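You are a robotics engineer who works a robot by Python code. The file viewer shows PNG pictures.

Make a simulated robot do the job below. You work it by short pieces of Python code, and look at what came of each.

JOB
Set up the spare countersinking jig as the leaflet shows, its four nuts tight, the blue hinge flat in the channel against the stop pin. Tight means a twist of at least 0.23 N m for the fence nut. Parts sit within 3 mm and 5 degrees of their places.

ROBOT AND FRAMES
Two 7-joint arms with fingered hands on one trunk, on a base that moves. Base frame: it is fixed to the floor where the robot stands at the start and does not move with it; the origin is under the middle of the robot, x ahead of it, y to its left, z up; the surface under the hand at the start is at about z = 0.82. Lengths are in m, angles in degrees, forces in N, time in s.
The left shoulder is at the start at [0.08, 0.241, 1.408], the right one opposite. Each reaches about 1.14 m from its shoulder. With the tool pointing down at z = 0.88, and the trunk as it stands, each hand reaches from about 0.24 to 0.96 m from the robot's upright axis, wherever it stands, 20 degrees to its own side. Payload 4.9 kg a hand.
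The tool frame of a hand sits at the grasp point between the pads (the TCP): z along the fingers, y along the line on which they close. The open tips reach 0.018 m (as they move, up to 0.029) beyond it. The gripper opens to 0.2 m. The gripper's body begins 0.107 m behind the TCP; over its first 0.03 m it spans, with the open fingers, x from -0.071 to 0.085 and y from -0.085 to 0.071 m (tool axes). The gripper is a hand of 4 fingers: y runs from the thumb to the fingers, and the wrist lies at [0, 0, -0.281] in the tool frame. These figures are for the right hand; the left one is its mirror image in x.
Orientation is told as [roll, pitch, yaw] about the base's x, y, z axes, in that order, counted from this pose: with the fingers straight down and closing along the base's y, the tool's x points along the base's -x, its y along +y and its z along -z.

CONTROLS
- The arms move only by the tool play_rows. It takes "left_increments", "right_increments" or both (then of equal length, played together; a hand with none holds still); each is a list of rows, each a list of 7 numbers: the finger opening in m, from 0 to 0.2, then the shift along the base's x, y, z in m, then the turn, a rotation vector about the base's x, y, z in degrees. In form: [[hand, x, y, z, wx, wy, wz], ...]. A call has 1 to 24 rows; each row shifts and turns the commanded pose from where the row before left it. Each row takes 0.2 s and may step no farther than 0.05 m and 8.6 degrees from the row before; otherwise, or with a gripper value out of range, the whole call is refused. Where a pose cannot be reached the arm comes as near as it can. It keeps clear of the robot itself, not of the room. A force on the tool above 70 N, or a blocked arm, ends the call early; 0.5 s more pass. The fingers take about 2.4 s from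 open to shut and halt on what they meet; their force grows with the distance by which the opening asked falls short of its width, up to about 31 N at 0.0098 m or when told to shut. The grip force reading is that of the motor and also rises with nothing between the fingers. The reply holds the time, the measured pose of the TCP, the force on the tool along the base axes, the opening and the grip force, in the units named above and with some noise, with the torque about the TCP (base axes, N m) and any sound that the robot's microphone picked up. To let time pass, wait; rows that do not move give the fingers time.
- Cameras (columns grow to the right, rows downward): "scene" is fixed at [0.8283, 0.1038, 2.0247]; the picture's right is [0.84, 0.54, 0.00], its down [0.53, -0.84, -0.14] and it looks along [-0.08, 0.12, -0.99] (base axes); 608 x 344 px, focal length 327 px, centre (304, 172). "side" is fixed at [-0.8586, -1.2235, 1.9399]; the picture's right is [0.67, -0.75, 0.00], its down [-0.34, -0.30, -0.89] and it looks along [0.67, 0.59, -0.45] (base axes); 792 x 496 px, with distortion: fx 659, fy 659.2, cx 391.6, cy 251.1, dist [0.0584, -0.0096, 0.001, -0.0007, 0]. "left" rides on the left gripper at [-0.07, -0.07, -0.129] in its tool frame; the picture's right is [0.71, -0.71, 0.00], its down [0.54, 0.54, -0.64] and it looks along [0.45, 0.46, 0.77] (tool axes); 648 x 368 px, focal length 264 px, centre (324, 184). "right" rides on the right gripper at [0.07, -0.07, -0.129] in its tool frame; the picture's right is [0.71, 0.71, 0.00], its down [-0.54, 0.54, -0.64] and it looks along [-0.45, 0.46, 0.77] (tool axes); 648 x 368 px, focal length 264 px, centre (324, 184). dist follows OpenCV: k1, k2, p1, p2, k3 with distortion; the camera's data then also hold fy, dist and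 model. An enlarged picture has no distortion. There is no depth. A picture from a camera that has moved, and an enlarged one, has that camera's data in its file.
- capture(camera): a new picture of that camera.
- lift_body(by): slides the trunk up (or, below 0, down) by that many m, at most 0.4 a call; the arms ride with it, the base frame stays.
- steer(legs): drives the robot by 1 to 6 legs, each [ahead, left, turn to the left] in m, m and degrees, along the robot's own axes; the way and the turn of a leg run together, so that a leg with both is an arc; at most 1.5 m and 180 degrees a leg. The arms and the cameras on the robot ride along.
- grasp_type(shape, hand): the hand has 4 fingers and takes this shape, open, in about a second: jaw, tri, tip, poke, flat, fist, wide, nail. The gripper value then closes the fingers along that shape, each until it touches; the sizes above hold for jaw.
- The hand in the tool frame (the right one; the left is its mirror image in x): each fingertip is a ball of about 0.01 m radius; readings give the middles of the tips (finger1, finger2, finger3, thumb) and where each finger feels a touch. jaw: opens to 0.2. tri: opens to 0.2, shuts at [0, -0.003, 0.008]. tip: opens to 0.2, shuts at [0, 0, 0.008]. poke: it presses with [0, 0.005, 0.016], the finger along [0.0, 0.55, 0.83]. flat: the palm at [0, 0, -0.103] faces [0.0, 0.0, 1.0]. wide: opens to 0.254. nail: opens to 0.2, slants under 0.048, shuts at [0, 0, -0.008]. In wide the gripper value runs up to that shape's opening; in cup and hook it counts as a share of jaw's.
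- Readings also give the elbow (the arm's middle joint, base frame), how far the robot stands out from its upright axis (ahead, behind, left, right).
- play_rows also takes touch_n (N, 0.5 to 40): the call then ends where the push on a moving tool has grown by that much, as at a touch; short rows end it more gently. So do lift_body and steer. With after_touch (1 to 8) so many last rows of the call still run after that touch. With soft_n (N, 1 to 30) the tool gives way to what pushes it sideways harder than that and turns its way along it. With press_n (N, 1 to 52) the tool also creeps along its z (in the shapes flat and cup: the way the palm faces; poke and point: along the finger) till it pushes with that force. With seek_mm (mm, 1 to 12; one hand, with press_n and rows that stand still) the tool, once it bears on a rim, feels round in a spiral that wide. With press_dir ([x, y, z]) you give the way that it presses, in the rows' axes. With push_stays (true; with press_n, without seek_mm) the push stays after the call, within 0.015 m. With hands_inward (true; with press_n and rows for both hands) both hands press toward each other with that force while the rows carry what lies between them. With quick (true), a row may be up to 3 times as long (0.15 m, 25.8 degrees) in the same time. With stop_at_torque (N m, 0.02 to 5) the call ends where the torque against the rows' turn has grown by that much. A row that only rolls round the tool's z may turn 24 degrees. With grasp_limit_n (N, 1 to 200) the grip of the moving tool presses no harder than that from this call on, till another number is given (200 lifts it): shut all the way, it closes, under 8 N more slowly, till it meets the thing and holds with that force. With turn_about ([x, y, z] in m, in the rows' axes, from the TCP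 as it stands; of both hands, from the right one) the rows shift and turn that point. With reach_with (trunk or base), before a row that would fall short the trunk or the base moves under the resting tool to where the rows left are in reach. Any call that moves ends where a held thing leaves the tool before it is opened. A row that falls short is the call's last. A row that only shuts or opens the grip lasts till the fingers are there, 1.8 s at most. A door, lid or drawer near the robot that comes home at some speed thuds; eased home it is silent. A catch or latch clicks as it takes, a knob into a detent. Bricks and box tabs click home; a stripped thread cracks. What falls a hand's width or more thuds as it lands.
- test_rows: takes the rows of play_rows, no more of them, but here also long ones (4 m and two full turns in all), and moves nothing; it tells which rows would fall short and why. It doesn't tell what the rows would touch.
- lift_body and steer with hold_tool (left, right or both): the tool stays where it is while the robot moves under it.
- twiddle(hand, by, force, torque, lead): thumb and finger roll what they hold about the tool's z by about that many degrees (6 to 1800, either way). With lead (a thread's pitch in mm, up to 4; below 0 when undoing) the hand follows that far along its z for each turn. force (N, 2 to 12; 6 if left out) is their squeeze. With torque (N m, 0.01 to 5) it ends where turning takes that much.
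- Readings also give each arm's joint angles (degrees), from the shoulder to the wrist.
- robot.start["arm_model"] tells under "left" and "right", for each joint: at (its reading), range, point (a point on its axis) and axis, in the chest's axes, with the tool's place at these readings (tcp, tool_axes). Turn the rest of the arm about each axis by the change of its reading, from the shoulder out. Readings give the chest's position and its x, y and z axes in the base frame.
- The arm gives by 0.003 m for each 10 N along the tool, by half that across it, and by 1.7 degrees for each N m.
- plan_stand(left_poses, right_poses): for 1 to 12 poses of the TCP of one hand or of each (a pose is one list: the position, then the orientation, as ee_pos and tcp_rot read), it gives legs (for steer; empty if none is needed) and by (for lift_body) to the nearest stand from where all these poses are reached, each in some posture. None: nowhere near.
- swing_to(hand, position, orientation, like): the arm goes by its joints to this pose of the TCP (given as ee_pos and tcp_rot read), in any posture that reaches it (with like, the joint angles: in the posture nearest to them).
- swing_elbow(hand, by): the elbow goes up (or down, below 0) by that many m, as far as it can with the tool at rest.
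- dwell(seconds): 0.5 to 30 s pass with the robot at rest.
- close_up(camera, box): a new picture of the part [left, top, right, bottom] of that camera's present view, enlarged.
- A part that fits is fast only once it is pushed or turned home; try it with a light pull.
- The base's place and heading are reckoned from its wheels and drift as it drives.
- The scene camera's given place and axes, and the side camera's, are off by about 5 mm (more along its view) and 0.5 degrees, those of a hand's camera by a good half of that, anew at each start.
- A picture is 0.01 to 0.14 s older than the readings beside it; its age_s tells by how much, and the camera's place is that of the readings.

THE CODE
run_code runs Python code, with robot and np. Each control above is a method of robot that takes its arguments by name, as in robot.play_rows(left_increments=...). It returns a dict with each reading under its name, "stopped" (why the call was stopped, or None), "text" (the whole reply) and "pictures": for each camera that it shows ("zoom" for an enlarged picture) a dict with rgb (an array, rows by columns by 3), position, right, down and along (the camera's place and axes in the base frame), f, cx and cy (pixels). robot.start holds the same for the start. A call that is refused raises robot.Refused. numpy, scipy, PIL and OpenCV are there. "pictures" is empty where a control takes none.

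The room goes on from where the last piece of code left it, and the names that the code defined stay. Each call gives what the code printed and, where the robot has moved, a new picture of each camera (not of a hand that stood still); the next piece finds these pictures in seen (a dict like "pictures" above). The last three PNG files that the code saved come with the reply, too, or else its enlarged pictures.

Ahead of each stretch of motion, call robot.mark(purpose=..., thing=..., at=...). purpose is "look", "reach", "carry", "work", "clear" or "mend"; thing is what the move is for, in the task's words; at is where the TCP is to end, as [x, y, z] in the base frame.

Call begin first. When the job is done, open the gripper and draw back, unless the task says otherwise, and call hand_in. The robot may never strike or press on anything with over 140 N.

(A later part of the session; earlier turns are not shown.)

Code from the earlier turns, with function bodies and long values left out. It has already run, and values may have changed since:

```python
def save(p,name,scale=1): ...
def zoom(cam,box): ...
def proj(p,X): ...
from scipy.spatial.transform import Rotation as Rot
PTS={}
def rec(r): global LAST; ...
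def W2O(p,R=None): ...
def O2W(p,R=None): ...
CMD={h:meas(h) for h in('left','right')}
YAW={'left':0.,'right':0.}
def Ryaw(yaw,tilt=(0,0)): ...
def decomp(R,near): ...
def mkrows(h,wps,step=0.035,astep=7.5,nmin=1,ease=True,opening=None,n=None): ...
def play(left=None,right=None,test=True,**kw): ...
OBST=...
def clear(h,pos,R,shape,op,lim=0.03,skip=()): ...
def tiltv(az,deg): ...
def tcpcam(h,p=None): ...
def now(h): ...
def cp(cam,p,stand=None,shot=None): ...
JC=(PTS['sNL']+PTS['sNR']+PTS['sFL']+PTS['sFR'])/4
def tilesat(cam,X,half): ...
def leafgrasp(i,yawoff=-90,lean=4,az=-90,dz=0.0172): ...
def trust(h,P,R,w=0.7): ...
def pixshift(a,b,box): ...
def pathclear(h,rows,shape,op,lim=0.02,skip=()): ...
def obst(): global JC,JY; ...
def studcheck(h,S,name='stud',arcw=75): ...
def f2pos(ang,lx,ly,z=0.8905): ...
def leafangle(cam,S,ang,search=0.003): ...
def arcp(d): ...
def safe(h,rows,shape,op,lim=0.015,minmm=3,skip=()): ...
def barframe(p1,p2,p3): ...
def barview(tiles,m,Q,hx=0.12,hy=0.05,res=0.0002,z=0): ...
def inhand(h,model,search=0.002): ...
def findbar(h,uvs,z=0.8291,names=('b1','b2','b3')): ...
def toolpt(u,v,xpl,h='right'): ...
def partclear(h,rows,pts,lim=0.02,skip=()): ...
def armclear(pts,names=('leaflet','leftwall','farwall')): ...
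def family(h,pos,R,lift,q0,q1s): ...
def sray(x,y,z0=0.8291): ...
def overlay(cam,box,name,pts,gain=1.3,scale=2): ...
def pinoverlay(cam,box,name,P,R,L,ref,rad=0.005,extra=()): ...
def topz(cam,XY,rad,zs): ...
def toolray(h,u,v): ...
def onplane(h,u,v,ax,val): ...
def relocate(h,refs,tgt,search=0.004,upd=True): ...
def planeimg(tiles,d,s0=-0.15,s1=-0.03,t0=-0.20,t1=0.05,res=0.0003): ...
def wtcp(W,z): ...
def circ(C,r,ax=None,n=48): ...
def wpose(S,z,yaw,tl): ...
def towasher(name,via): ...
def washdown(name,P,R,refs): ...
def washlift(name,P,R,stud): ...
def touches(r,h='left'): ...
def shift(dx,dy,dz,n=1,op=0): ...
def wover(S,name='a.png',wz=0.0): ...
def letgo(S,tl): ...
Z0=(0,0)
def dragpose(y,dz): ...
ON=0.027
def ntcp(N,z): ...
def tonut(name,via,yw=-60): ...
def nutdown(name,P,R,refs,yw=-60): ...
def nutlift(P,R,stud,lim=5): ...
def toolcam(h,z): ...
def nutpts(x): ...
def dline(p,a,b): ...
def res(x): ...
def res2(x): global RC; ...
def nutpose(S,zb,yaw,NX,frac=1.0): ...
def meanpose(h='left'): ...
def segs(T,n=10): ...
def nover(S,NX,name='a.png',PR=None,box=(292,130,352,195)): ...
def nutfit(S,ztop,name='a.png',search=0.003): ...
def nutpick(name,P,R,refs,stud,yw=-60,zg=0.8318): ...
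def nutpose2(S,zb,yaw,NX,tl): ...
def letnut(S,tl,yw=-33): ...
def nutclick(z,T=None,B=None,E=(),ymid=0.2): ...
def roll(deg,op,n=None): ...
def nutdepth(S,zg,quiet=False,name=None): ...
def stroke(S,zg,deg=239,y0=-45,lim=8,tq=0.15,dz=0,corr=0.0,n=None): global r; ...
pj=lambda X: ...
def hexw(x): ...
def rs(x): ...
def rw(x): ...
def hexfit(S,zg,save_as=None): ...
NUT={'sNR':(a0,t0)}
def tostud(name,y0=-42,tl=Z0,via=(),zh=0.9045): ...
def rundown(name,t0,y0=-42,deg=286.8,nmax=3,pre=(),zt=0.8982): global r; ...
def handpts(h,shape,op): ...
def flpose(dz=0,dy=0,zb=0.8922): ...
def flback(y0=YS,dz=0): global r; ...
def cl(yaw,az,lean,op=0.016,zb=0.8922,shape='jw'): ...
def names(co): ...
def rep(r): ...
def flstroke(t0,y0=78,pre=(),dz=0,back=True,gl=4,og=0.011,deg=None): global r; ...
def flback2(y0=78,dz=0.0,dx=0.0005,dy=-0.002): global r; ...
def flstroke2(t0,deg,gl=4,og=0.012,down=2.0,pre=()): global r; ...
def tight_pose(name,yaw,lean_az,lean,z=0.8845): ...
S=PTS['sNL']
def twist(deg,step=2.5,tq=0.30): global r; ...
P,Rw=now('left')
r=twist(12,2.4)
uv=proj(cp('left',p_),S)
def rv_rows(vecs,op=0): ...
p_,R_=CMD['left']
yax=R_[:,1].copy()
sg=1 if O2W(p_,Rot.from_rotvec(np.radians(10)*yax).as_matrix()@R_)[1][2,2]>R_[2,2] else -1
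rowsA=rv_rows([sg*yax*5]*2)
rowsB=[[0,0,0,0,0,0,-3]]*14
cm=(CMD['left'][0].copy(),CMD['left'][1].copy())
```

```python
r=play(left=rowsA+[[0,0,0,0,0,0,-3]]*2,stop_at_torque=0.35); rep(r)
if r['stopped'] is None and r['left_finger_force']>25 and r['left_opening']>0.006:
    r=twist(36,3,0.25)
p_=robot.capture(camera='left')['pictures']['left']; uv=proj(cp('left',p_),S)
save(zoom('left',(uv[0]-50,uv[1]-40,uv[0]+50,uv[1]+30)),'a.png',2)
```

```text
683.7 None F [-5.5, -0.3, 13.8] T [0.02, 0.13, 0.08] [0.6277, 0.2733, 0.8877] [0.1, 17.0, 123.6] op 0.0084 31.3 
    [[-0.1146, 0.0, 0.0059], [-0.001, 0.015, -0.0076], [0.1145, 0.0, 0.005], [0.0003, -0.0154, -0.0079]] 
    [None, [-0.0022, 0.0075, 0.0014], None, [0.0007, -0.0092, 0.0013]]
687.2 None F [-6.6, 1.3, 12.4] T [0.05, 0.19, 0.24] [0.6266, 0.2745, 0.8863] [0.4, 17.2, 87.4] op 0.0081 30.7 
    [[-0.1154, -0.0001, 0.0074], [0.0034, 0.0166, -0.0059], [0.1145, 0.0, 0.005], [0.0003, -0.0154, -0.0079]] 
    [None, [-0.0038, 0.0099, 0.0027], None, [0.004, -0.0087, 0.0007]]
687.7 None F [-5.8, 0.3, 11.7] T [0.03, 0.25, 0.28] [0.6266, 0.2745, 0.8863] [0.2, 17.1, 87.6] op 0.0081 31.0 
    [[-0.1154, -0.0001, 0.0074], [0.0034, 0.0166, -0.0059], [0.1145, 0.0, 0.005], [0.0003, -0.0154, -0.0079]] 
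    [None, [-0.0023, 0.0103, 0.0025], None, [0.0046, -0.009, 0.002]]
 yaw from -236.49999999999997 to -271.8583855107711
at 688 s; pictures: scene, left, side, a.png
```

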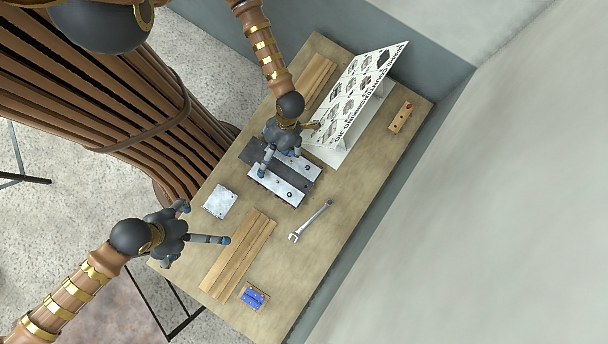

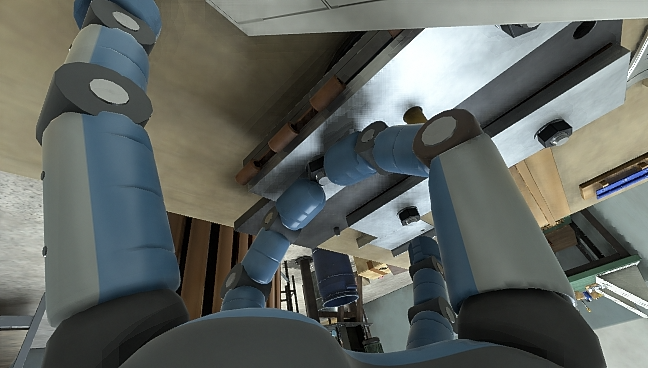

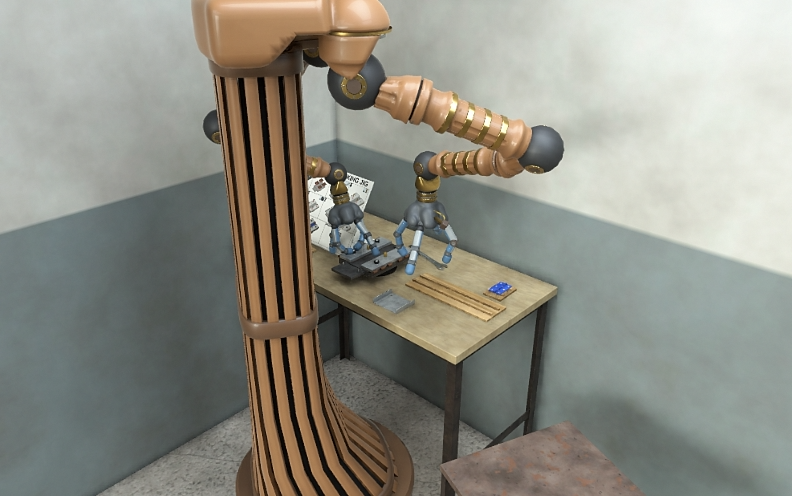

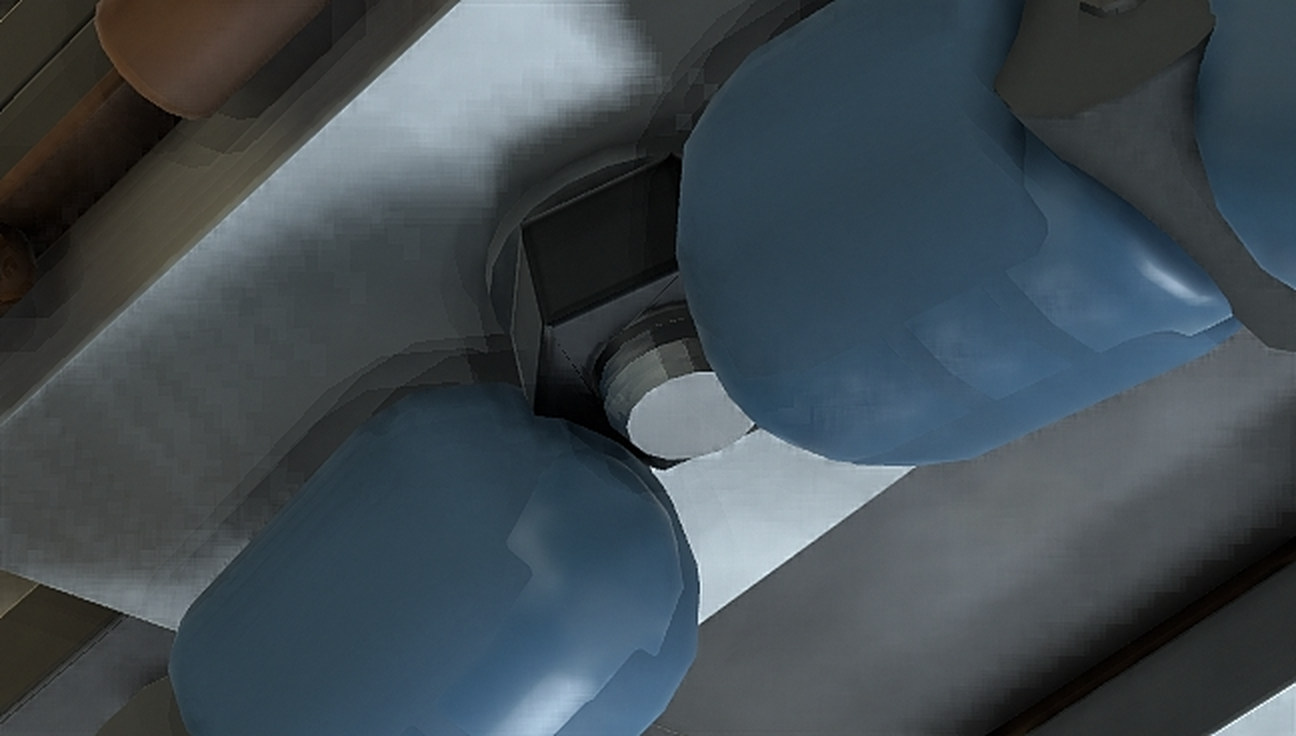

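```python
c_=robot.capture(camera='left'); print([k for k in c_.keys()]); print(c_['text'][:300])
t_=robot.test_rows(left_increments=[[0,0,0,0,0,0,-3]]); print(list(t_.keys()))
cm=(CMD['left'][0].copy(),CMD['left'][1].copy())
CMD['left']=(cm[0]+[0,0,0.002],cm[1])
yax=cm[1][:,1]
for dl in (0,3,6,-3):
  for k in (0,3,6,9,12):
    print(dl,k,pathclear('left',[[0,0,0,0,*(yax*dl)],[0,0,0,0,0,0,-k]],'nh',0.012,0.012,skip=('sNL','barL','leaves')))
CMD['left']=cm
```

```text
['stopped', 'text', 'taken', 'pictures']
taken
['stopped', 'text', 'every row is in reach', 'left fingertips at the last pose, as now bent (base frame)', 'pictures']
0 0 {('leaflet', 'idle'): (8.7, 0), ('dL', 'finger'): (9.2, 0), ('dL', 'tip'): (9.7, 0), ('leaflet', 'camera'): (10.3, 0), ('sNR', 'idle'): (11.5, 0)}
0 3 {('leaflet', 'idle'): (3.6, 1), ('dL', 'finger'): (7.7, 1), ('dL', 'tip'): (8.2, 1), ('leaflet', 'camera'): (5.7, 1), ('sNR', 'idle'): (11.5, 0), ('lbase', 'idle'): (9.7, 1)}
0 6 {('leaflet', 'idle'): (-1.5, 1), ('dL', 'finger'): (6.3, 1), ('dL', 'tip'): (6.8, 1), ('leaflet', 'camera'): (1.3, 1), ('sNR', 'idle'): (11.5, 0), ('lbase', 'idle'): (8.3, 1)}
0 9 {('leaflet', 'idle'): (-6.5, 1), ('dL', 'finger'): (5.1, 1), ('dL', 'tip'): (5.6, 1), ('leaflet', 'camera'): (-3.0, 1), ('sNR', 'idle'): (11.5, 0), ('lbase', 'idle'): (8.2, 1)}
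0 12 {('leaflet', 'idle'): (-11.5, 1), ('dL', 'finger'): (4.2, 1), ('dL', 'tip'): (4.7, 1), ('leaflet', 'camera'): (-7.0, 1), ('sNR', 'idle'): (11.5, 0), ('lbase', 'idle'): (8.2, 1)}
3 0 {('leaflet', 'idle'): (5.8, 0), ('table', 'idle'): (6.9, 0), ('leaflet', 'camera'): (7.5, 0), ('lbase', 'idle'): (8.0, 0), ('dL', 'finger'): (9.8, 0), ('dL', 'tip'): (10.3, 0)}
3 3 {('leaflet', 'idle'): (0.9, 1), ('table', 'idle'): (6.9, 0), ('leaflet', 'camera'): (2.6, 1), ('lbase', 'idle'): (4.6, 1), ('dL', 'finger'): (8.1, 1), ('dL', 'tip'): (8.6, 1)}
3 6 {('leaflet', 'idle'): (-4.1, 1), ('table', 'idle'): (6.9, 0), ('leaflet', 'camera'): (-2.1, 1), ('lbase', 'idle'): (2.6, 1), ('dL', 'finger'): (6.6, 1), ('dL', 'tip'): (7.1, 1)}
3 9 {('leaflet', 'idle'): (-9.1, 1), ('table', 'idle'): (6.9, 0), ('leaflet', 'camera'): (-6.5, 1), ('lbase', 'idle'): (2.4, 1), ('dL', 'finger'): (5.3, 1), ('dL', 'tip'): (5.8, 1)}
3 12 {('leaflet', 'idle'): (-14.0, 1), ('table', 'idle'): (6.9, 0), ('leaflet', 'camera'): (-10.8, 1), ('lbase', 'idle'): (2.4, 1), ('dL', 'finger'): (4.3, 1), ('dL', 'tip'): (4.8, 1)}
6 0 {('table', 'idle'): (1.2, 0), ('leaflet', 'idle'): (3.3, 0), ('lbase', 'idle'): (4.4, 0), ('leaflet', 'camera'): (4.5, 0), ('dL', 'finger'): (10.3, 0), ('dL', 'tip'): (10.8, 0)}
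6 3 {('table', 'idle'): (1.2, 0), ('leaflet', 'idle'): (-1.8, 1), ('lbase', 'idle'): (0.1, 1), ('leaflet', 'camera'): (-0.6, 1), ('dL', 'finger'): (8.6, 1), ('dL', 'tip'): (9.1, 1)}
6 6 {('table', 'idle'): (1.2, 0), ('leaflet', 'idle'): (-6.7, 1), ('lbase', 'idle'): (-2.8, 1), ('leaflet', 'camera'): (-5.5, 1), ('dL', 'finger'): (6.9, 1), ('dL', 'tip'): (7.4, 1)}
6 9 {('table', 'idle'): (1.2, 0), ('leaflet', 'idle'): (-11.5, 1), ('lbase', 'idle'): (-3.3, 1), ('leaflet', 'camera'): (-10.2, 1), ('dL', 'finger'): (5.5, 1), ('dL', 'tip'): (6.0, 1)}
6 12 {('table', 'idle'): (1.2, 0), ('leaflet', 'idle'): (-14.7, 1), ('lbase', 'idle'): (-3.3, 1), ('leaflet', 'camera'): (-14.7, 1), ('dL', 'finger'): (4.3, 1), ('dL', 'tip'): (4.8, 1)}
-3 0 {('sNR', 'idle'): (5.4, 0), ('dL', 'finger'): (8.7, 0), ('dL', 'tip'): (9.2, 0), ('leaflet', 'idle'): (11.6, 0)}
-3 3 {('sNR', 'idle'): (5.4, 0), ('dL', 'finger'): (7.2, 1), ('dL', 'tip'): (7.7, 1), ('leaflet', 'idle'): (6.4, 1), ('leaflet', 'camera'): (8.7, 1)}
-3 6 {('sNR', 'idle'): (5.4, 0), ('dL', 'finger'): (5.9, 1), ('dL', 'tip'): (6.4, 1), ('leaflet', 'idle'): (1.2, 1), ('leaflet', 'camera'): (4.5, 1)}
-3 9 {('sNR', 'idle'): (5.4, 0), ('dL', 'finger'): (4.9, 1), ('dL', 'tip'): (5.4, 1), ('leaflet', 'idle'): (-3.9, 1), ('leaflet', 'camera'): (0.5, 1)}
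-3 12 {('sNR', 'idle'): (5.4, 0), ('dL', 'finger'): (4.2, 1), ('dL', 'tip'): (4.7, 1), ('leaflet', 'idle'): (-9.0, 1), ('leaflet', 'camera'): (-3.3, 1)}
at 688 s; pictures: scene, side
```

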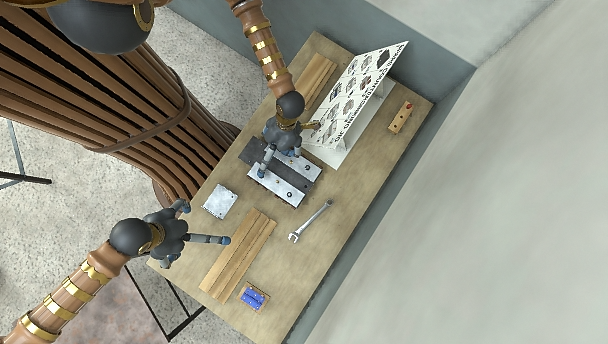

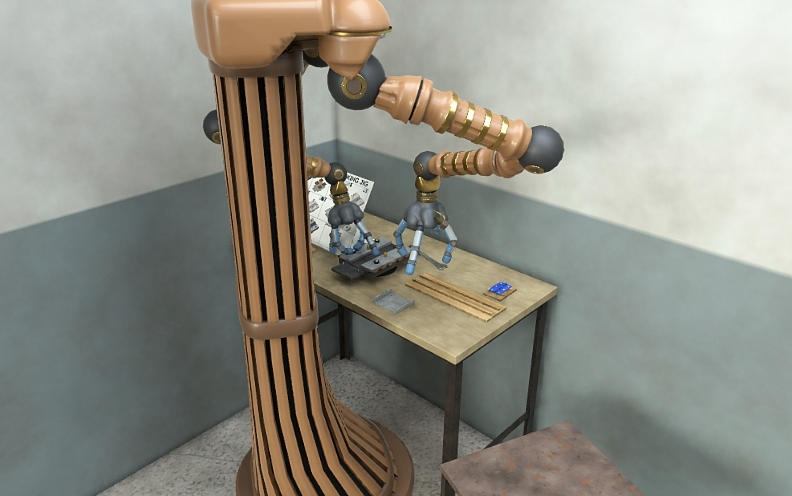

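```python
def tmean(n=4,op=0):
    T_=[]
    for k in range(n):
        rr=rec(robot.play_rows(left_increments=[[op,0,0,0,0,0,0]])); T_.append(rr['left_ft_torque'])
    T_=np.array(T_); print('torque',np.round(T_.mean(0),3),T_[:,2],'t',rr['t'],rr.get('left_touch')); return T_[:,2].mean()
tmean(3)
r=play(left=[[ON,0,0,0,0,0,0]],test=False); rep(r)
tmean(2,ON)
a0,t0,Pt,R=hexfit(S,-0.0038,'a.png'); print(YAW,O2W(*CMD['left'])[0]-S)
```

```text
torque [0.013 0.183 0.257] [0.22 0.25 0.3 ] t 689.4 [None, [-0.0026, 0.0101, 0.002], None, [0.004, -0.0095, 0.0012]]
692.1 None F [0.0, 0.3, 0.3] T [0.0, 0.0, 0.01] [0.629, 0.273, 0.8866] [1.3, 17.3, 89.0] op 0.0265 0.0 
    [[-0.1442, -0.0003, -0.0126], [0.0006, 0.0226, -0.0078], [0.1445, 0.0003, -0.0119], [0.0001, -0.023, -0.0085]] 
    None
torque [ 0.03   0.    -0.005] [ 0.   -0.01] t 692.8 None
nut top - stud top -3.56 mm (lateral -0.02) q 0.94 0.72  hand-stud [-0.44  1.41] z 0.8868
hex corner az 34.5  top -3.55  score 4.49
{'left': np.float64(-272.5), 'right': np.float64(22.000000000000007)} [ 0.0013 -0.0019 -0.0071]
at 693 s; pictures: scene, left, side, a.png
```

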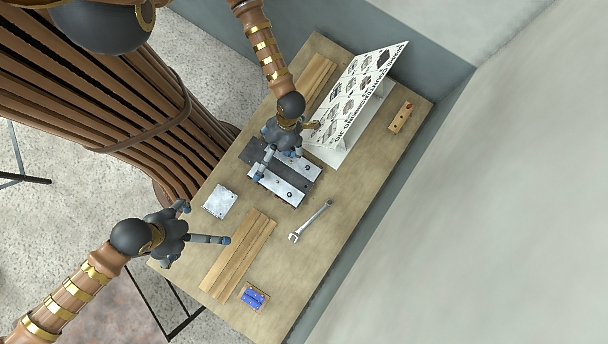

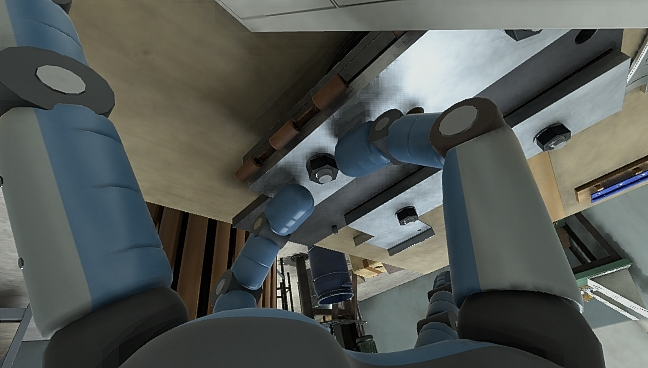

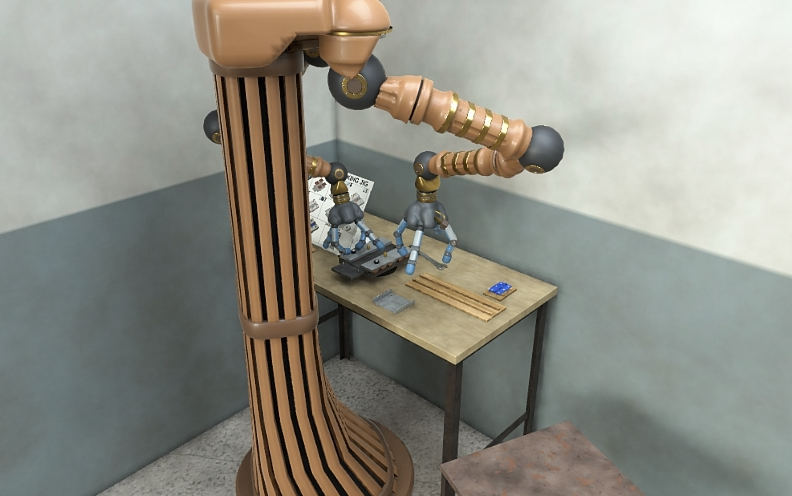

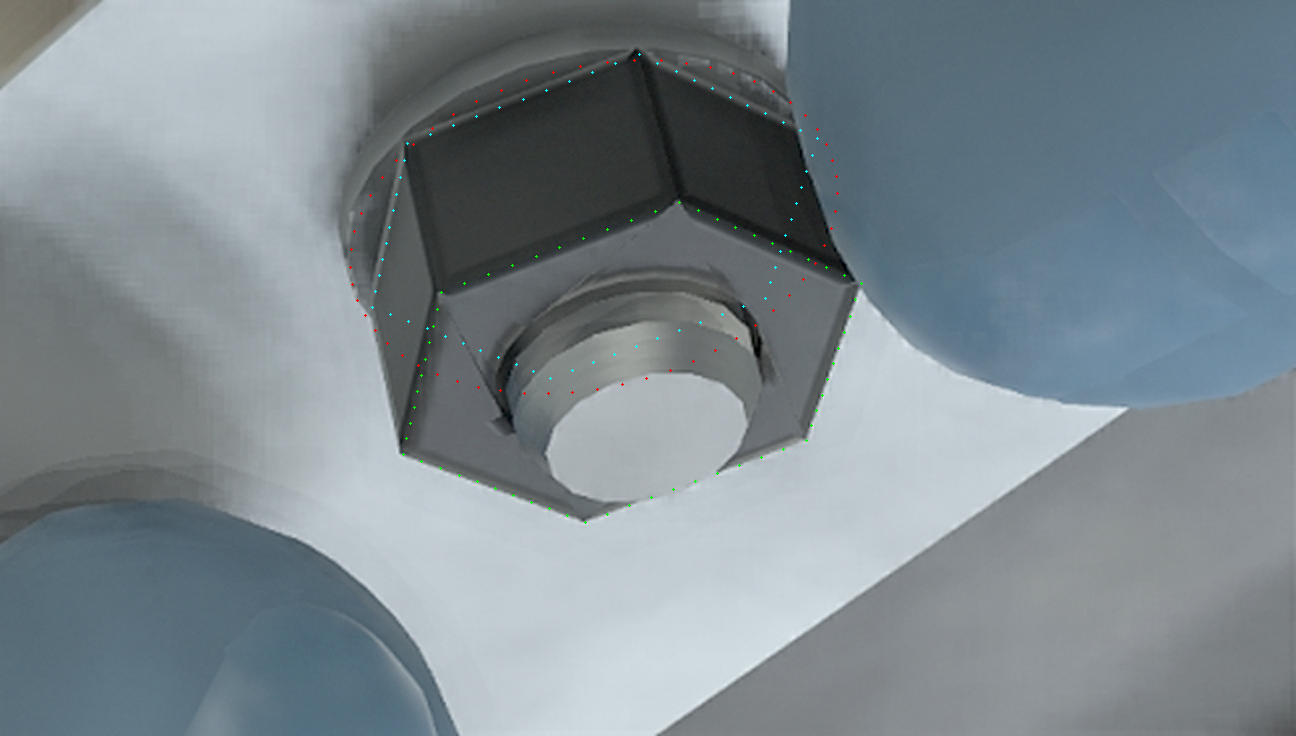

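```python
NUT['sNL']=(a0,t0)
YT=a0-240; TT=tiltv(YT+360,7); Pc=O2W(*CMD['left'])[0]+[0.0004,-0.0010,0]
rows=mkrows('left',[(Pc,YT,TT,ON)],step=0.02,astep=8.3,ease='soft'); print(len(rows),pathclear('left',rows,'nail',None,0.012,skip=('sNL',)))
r=play(left=rows+[[ON,0,0,0,0,0,0]]); rep(r)
a0,t0,Pt,R=hexfit(S,-0.0035,'a.png'); print(YAW,O2W(*CMD['left'])[0]-S,decomp(R,YT))
```

```text
12 {('barL', 'tip'): (-0.3, 4), ('leaves', 'tip'): (3.4, 4), ('dL', 'finger'): (6.0, 0), ('dL', 'tip'): (6.5, 0), ('leaflet', 'camera'): (11.2, 0), ('barL', 'finger'): (10.7, 4), ('leaflet', 'finger'): (2.5, 5)}
695.8 None F [0.2, -0.2, 0.5] T [0.01, 0.0, 0.01] [0.6292, 0.2721, 0.8818] [-0.3, 7.2, 153.9] op 0.0267 0.0 
    [[-0.1458, 0.001, -0.0129], [0.0006, 0.0226, -0.0078], [0.146, -0.0002, -0.013], [0.0001, -0.023, -0.0085]] 
    None
nut top - stud top -2.74 mm (lateral -0.09) q 1.00 0.47  hand-stud [ 1.17 -0.78] z 0.8814
hex corner az 35.0  top -3.50  score 3.94
{'left': np.float64(-205.5), 'right': np.float64(22.000000000000007)} [ 0.0017 -0.0029 -0.0071] (np.float64(-205.45498089882074), array([-2.8246, -6.5519]))
at 696 s; pictures: scene, left, side, a.png
```

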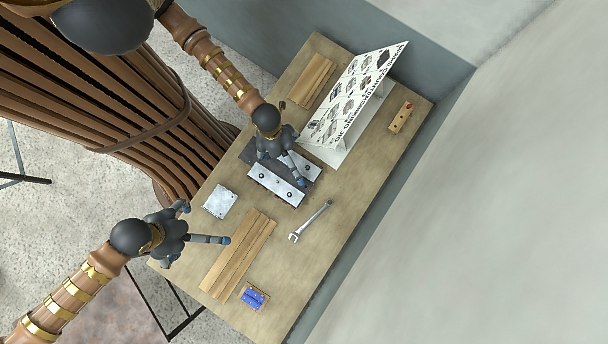

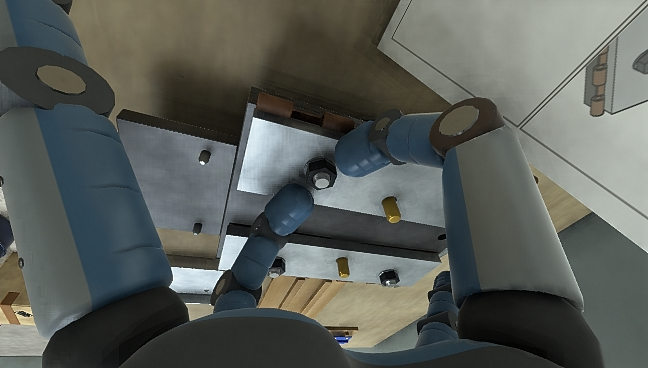

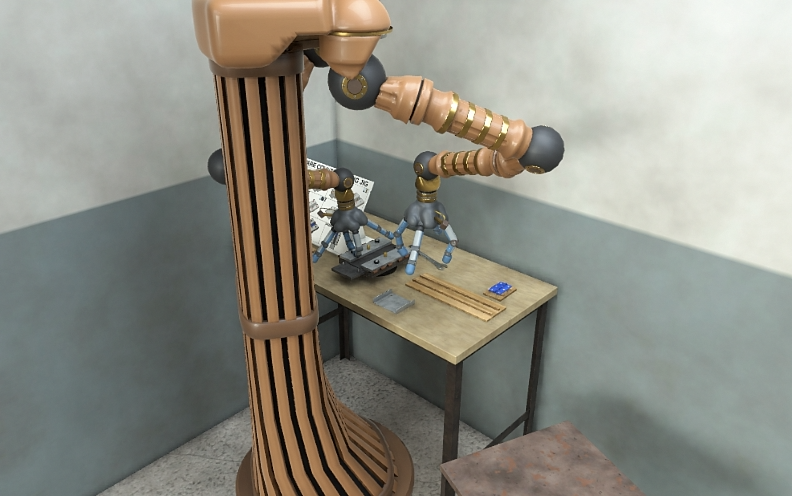

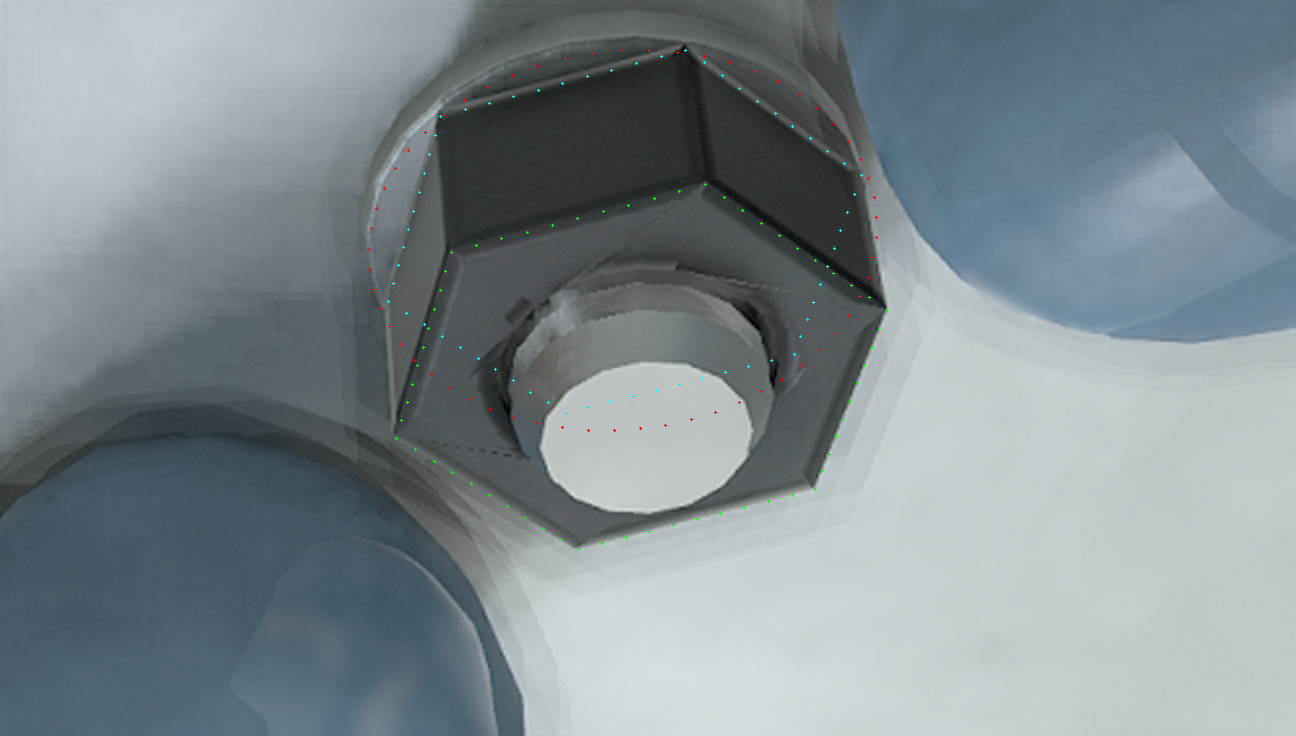

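```python
r=play(left=shift(-1.0,0.7,1.2,1,ON)+[[0,0,0,0,0,0,0]]*9,grasp_limit_n=32,test=False); rep(r)
if r['left_finger_force']>20:
    r=play(left=[[0,0,0,0,0,0,-2]]*10,stop_at_torque=0.34); rep(r); print(YAW)
    tmean(4)
p_=robot.capture(camera='left')['pictures']['left']; uv=proj(cp('left',p_),S)
save(zoom('left',(uv[0]-50,uv[1]-40,uv[0]+50,uv[1]+30)),'a.png',2)
```

```text
698.7 None F [0.5, 0.9, 1.4] T [-0.02, -0.01, 0.0] [0.6282, 0.2725, 0.8843] [-0.3, 7.2, 153.9] op 0.0107 30.3 
    [[-0.1167, 0.0, 0.0057], [-0.0002, 0.015, -0.0079], [0.1168, -0.0003, 0.0064], [0.0, -0.0151, -0.008]] 
    [None, [-0.0017, 0.0092, -0.0005], None, [0.0, -0.0079, -0.0017]]
703.0 None F [-3.5, 2.0, 4.8] T [-0.05, 0.07, 0.35] [0.6279, 0.2743, 0.8854] [-0.2, 6.9, 134.8] op 0.0105 30.7 
    [[-0.1167, 0.0, 0.0057], [0.0018, 0.0164, -0.008], [0.1156, 0.0005, 0.0073], [0.0, -0.0151, -0.008]] 
    [None, [-0.0018, 0.0092, 0.0007], None, [0.0021, -0.0088, 0.0016]]
{'left': np.float64(-225.5), 'right': np.float64(22.000000000000007)}
torque [-0.042  0.05   0.353] [0.33 0.35 0.33 0.4 ] t 705.7 [None, [-0.0033, 0.01, 0.0008], None, [0.0019, -0.0083, 0.0015]]
at 706 s; pictures: scene, left, side, a.png
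```

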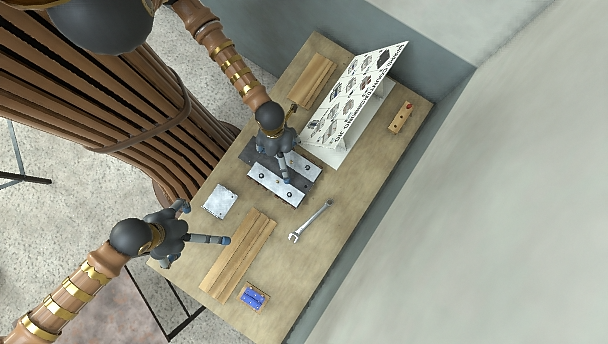

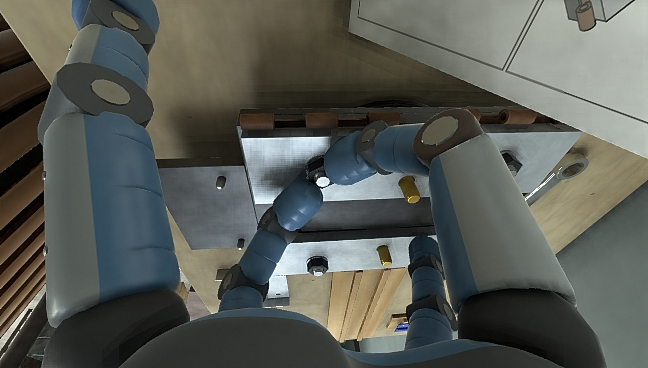

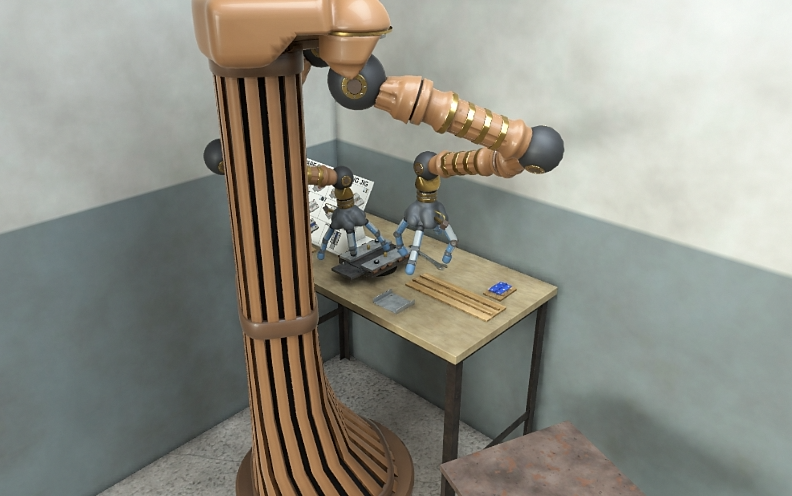

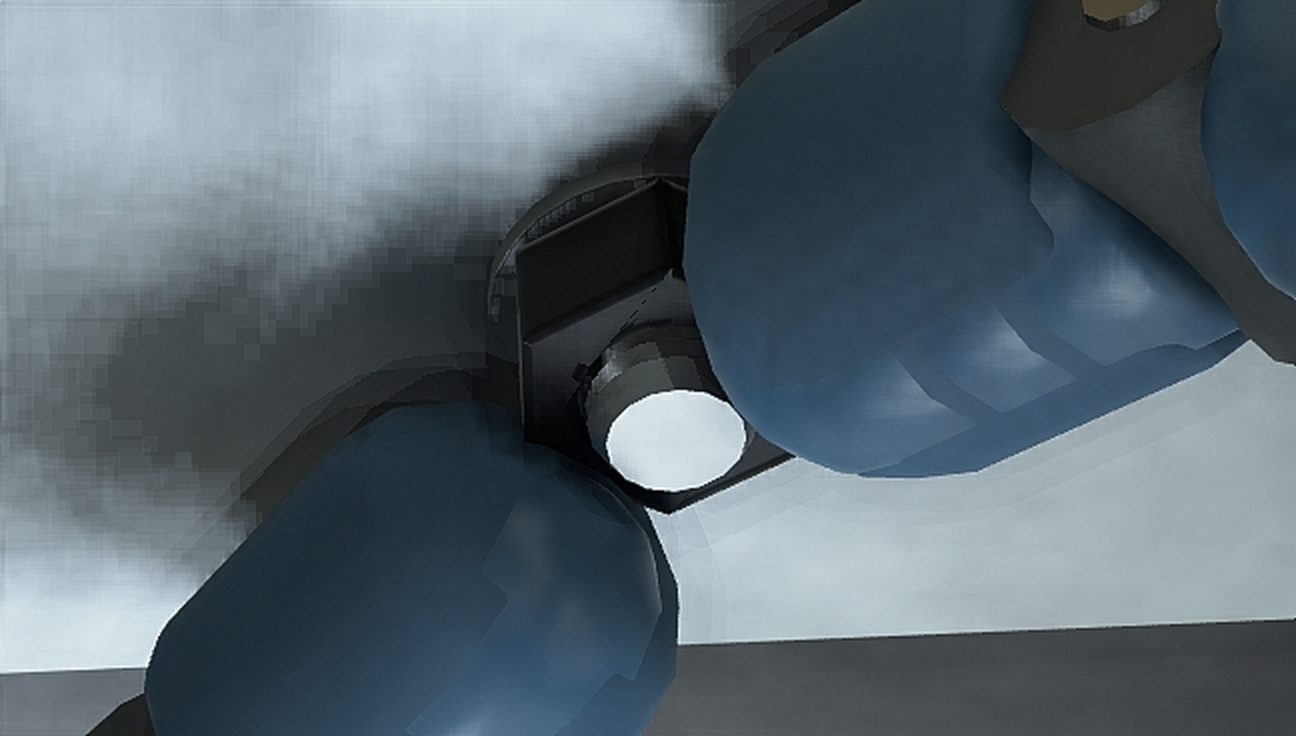

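```python
r=play(left=[[ON,0,0,0,0,0,0]],test=False); rep(r)
a0,t0,Pt,R=hexfit(S,-0.0035,'a.png'); NUT['sNL']=(a0,t0)
# scan the room for the other nuts
def scan(name,yaws,leans,z=0.8845):
    S_=PTS[name]
    for yaw in yaws:
        out=[]
        for lean in leans:
            # raise the idle finger that lies over the jig
            d=np.array([np.cos(np.radians(yaw)),np.sin(np.radians(yaw))]); az=yaw if (JC[:2]-S_[:2])@d<0 else yaw+180
            c=[x for x in clear('left',np.array([S_[0],S_[1],z]),Ryaw(yaw,tiltv(az,lean)),'nh',0.012,0.012,skip=(name,'leaves')) if x[1]!='tip']
            out.append(c[0] if c else '-')
        print(name,yaw,out)
scan('sNR',range(-35,-300,-10),(0,7,12,17))
```

```text
707.6 None F [0.4, -1.2, 0.0] T [-0.02, -0.01, 0.0] [0.6297, 0.2738, 0.8857] [-0.1, 6.9, 134.8] op 0.0258 0.0 
    [[-0.142, 0.0, -0.0093], [-0.0003, 0.0226, -0.0068], [0.1417, 0.0002, -0.0094], [0.0002, -0.0228, -0.0076]] 
    None
nut top - stud top -3.02 mm (lateral -0.32) q 1.00 0.57  hand-stud [0.1  0.92] z 0.885
hex corner az 30.5  top -3.69  score 4.80
sNR -35 [('ext', 'idle', 3.4), ('ext', 'idle', -11.0), ('ext', 'idle', -17.3), ('ext', 'idle', -15.8)]
sNR -45 [('ext', 'idle', 3.4), ('ext', 'idle', -11.0), ('ext', 'idle', -17.3), ('ext', 'idle', -15.8)]
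sNR -55 [('ext', 'idle', 3.4), ('dR', 'finger', 9.8), ('dR', 'finger', 8.3), ('dR', 'finger', 6.8)]
sNR -65 [('barL', 'idle', -4.5), ('barL', 'idle', 4.8), ('dR', 'finger', 6.0), ('rack', 'idle', -0.6)]
sNR -75 [('barL', 'idle', -11.7), ('barL', 'idle', 2.8), ('dR', 'finger', 5.0), ('rack', 'idle', -3.8)]
sNR -85 [('barL', 'idle', -11.7), ('sNL', 'idle', -3.2), ('sNL', 'idle', 3.3), ('rack', 'idle', 4.2)]
sNR -95 [('barL', 'idle', -11.7), ('sNL', 'idle', -9.2), ('sNL', 'idle', 0.7), ('sNL', 'idle', 10.9)]
sNR -105 [('barL', 'idle', -11.7), ('barL', 'idle', 2.8), ('tray', 'idle', 8.3), ('tray', 'idle', 1.8)]
sNR -115 [('barL', 'idle', -11.7), ('dL', 'idle', -3.1), ('dL', 'idle', 0.7), ('tray', 'idle', -2.7)]
sNR -125 [('dL', 'idle', -12.0), ('dL', 'idle', -12.1), ('dL', 'idle', -3.1), ('tray', 'idle', 5.0)]
sNR -135 [('barL', 'idle', -11.7), ('barL', 'idle', 2.8), ('dL', 'idle', 8.1), '-']
sNR -145 [('barL', 'idle', -0.5), ('barL', 'idle', 7.0), '-', '-']
sNR -155 [('jig', 'idle', 0.7), '-', '-', '-']
sNR -165 [('barR', 'idle', -10.9), ('barR', 'idle', 2.9), '-', '-']
sNR -175 [('barR', 'idle', -11.7), ('sFR', 'idle', -3.1), ('sFR', 'idle', 3.3), ('ext', 'idle', 8.9)]
sNR -185 [('barR', 'idle', -11.7), ('ext', 'idle', -9.5), ('ext', 'idle', -11.0), ('ext', 'idle', -11.0)]
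sNR -195 [('barR', 'idle', -8.0), ('ext', 'idle', -11.0), ('ext', 'idle', -14.6), ('ext', 'idle', -15.0)]
sNR -205 [('ext', 'idle', 3.4), ('ext', 'idle', -11.0), ('ext', 'idle', -17.3), ('ext', 'idle', -15.8)]
sNR -215 [('ext', 'idle', 3.4), ('ext', 'idle', -11.0), ('ext', 'idle', -17.3), ('ext', 'idle', -15.8)]
sNR -225 [('ext', 'idle', 3.4), ('ext', 'idle', -11.0), ('ext', 'idle', -17.3), ('ext', 'idle', -15.8)]
sNR -235 [('ext', 'idle', 3.4), ('dR', 'finger', 9.8), ('dR', 'finger', 8.3), ('dR', 'finger', 6.8)]
sNR -245 [('barL', 'idle', -4.5), ('barL', 'idle', 4.8), ('dR', 'finger', 6.0), ('rack', 'idle', -0.6)]
sNR -255 [('barL', 'idle', -11.7), ('barL', 'idle', 2.8), ('dR', 'finger', 5.0), ('rack', 'idle', -3.8)]
sNR -265 [('barL', 'idle', -11.7), ('sNL', 'idle', -3.2), ('sNL', 'idle', 3.3), ('rack', 'idle', 4.2)]
sNR -275 [('barL', 'idle', -11.7), ('sNL', 'idle', -9.2), ('sNL', 'idle', 0.7), ('sNL', 'idle', 10.9)]
sNR -285 [('barL', 'idle', -11.7), ('barL', 'idle', 2.8), ('tray', 'idle', 8.3), ('tray', 'idle', 1.8)]
sNR -295 [('barL', 'idle', -11.7), ('dL', 'idle', -3.1), ('dL', 'idle', 0.7), ('tray', 'idle', -2.7)]
at 708 s; pictures: scene, left, side, a.png
```

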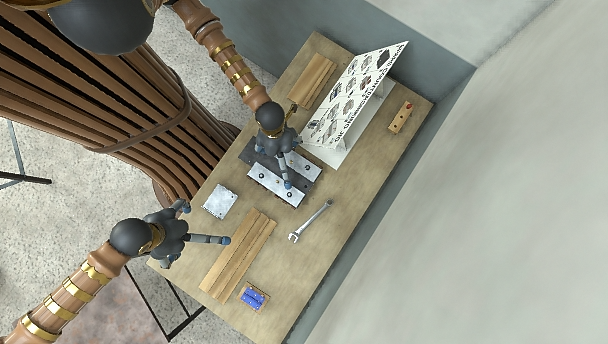

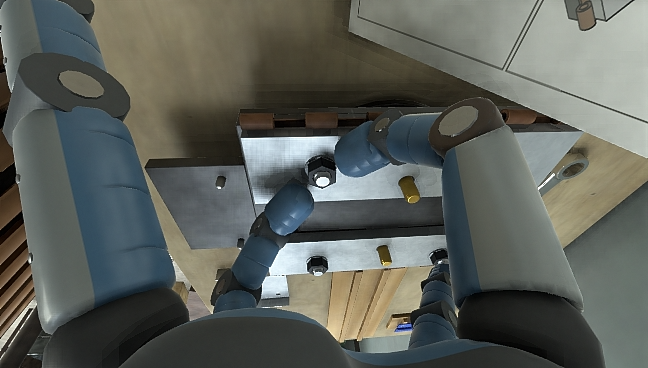

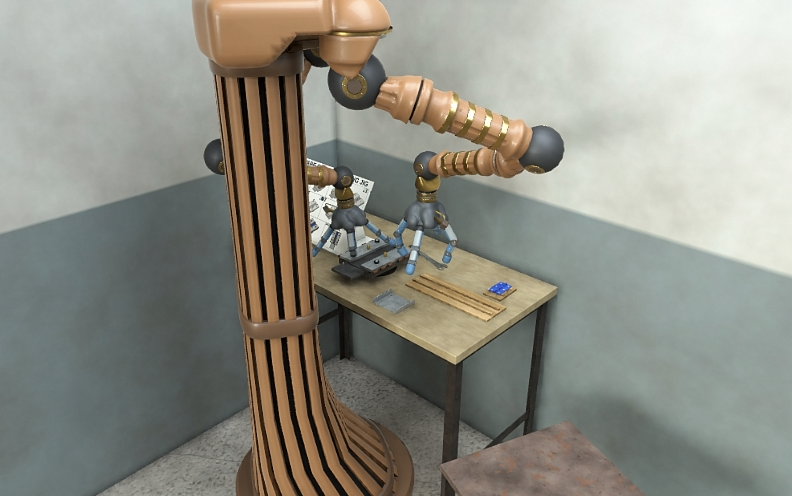

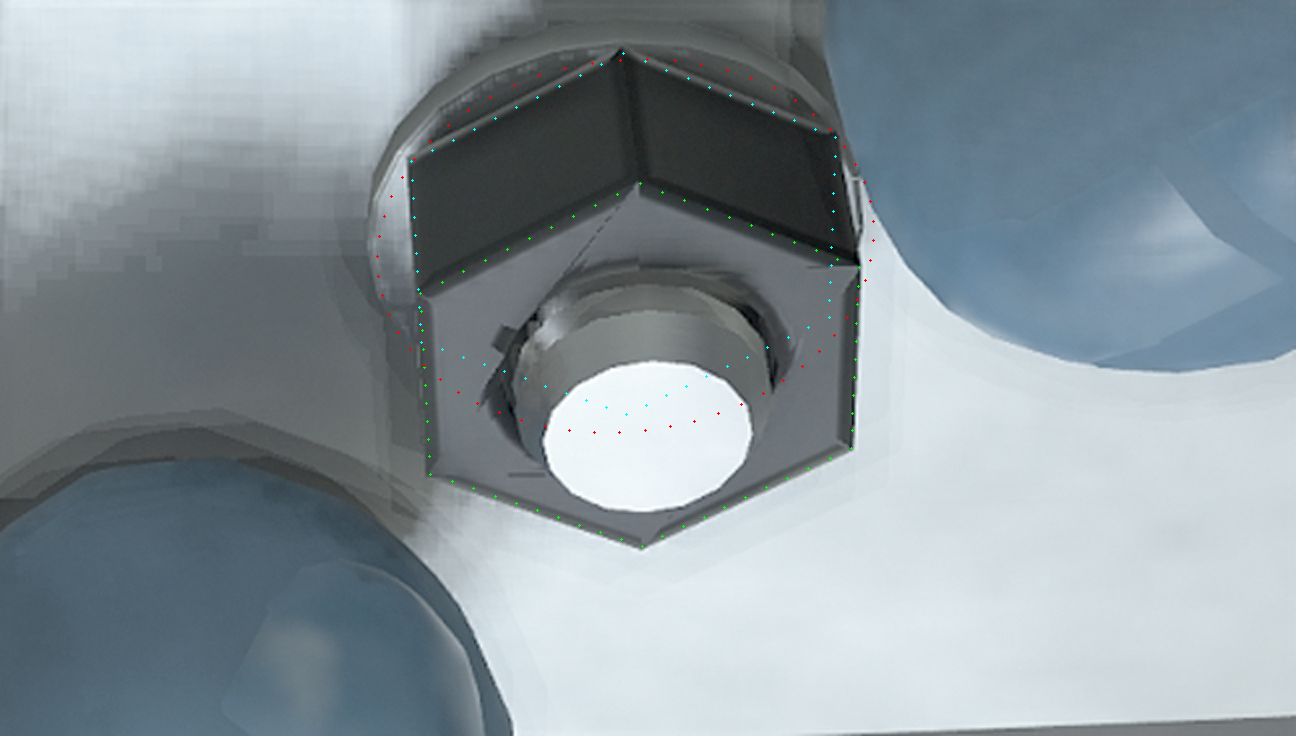

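```python
S=PTS['sNR']; YT=-235; TT=tiltv(-55,14.5); P0_=O2W(*CMD['left'])[0]
robot.mark(purpose='reach',thing='nut',at=list(W2O([S[0],S[1],0.8845])))
zax=Ryaw(YT,TT)[:,2]; PT=np.array([S[0],S[1],0.8845])
wps=[((P0_[0],P0_[1],0.905),-226,tiltv(134,5),ON),((0.623,0.235,0.921),-229,Z0,ON),((S[0]+0.001,S[1]+0.008,0.918),-233,tiltv(-55,11),ON),(PT+[0,0,0.011],YT,TT,ON)]
rows=mkrows('left',wps,step=0.028,astep=8,ease='soft'); print(len(rows),pathclear('left',rows,'nail',None,0.012,skip=('leaves',)))
print(clear('left',PT,Ryaw(YT,TT),'nail',ON,0.012,skip=('leaves','sNR')))
for d in range(0,70,6): print(d,[x for x in clear('left',PT+[0,0,0.0005],Ryaw(YT-d,tiltv(-55-d,14.5)),'nh',0.012,0.012,skip=('leaves','sNR')) if x[1]!='tip'])
```

```text
7 {('sNL', 'tip'): (6.9, 0), ('barL', 'tip'): (11.8, 0), ('sNR', 'tip'): (8.5, 6)}
[('barR', 'tip', 2.0), ('dR', 'finger', 4.0), ('dR', 'tip', 4.5)]
0 [('dR', 'finger', 7.9), ('rack', 'idle', 9.5)]
6 [('rack', 'idle', 5.0), ('dR', 'finger', 6.5)]
12 [('rack', 'idle', 2.4), ('dR', 'finger', 5.7)]
18 [('rack', 'idle', 1.5), ('dR', 'finger', 5.0)]
24 [('rack', 'idle', 1.7), ('dR', 'finger', 5.7)]
30 [('rack', 'idle', 7.4), ('dR', 'finger', 7.6), ('sNL', 'idle', 8.2)]
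36 [('sNL', 'idle', 6.2), ('dR', 'finger', 10.5)]
42 [('sNL', 'idle', 7.1)]
48 [('tray', 'idle', 7.8)]
54 [('tray', 'idle', 1.1)]
60 [('tray', 'idle', 1.3), ('dL', 'idle', 5.2)]
66 [('dL', 'idle', 2.5), ('tray', 'idle', 4.0)]
at 708 s; pictures: none, as the robot has not moved
```

```python
TT=tiltv(-55,13.5)
wps[-1]=(PT+[0,-0.0015,0.011],YT,TT,ON)
rows=mkrows('left',wps,step=0.022,astep=8,ease='soft')
r=play(left=rows+[[ON,0,0,0,0,0,0]]); rep(r)
a0,t0,Pt,R=hexfit(S,-0.0035,'a.png'); print(YAW,O2W(*CMD['left'])[0]-S,decomp(R,YT))
```

```text
709.8 None F [0.2, 0.3, -0.9] T [-0.01, 0.02, 0.01] [0.6211, 0.157, 0.8952] [-0.2, -13.4, 124.5] op 0.0258 0.0 
    [[-0.142, 0.0, -0.0093], [-0.0003, 0.0226, -0.0068], [0.146, 0.0001, -0.0133], [0.0002, -0.0228, -0.0076]] 
    None
nut top - stud top -2.52 mm (lateral -0.26) q 1.00 0.65  hand-stud [-1.58  0.62] z 0.8948
hex corner az 4.5  top -3.31  score 4.12
{'left': np.float64(-235.0), 'right': np.float64(22.000000000000007)} [-0.     -0.0015  0.0052] (np.float64(-234.8406737997281), array([11.0589,  7.5196]))
at 710 s; pictures: scene, left, side, a.png
```

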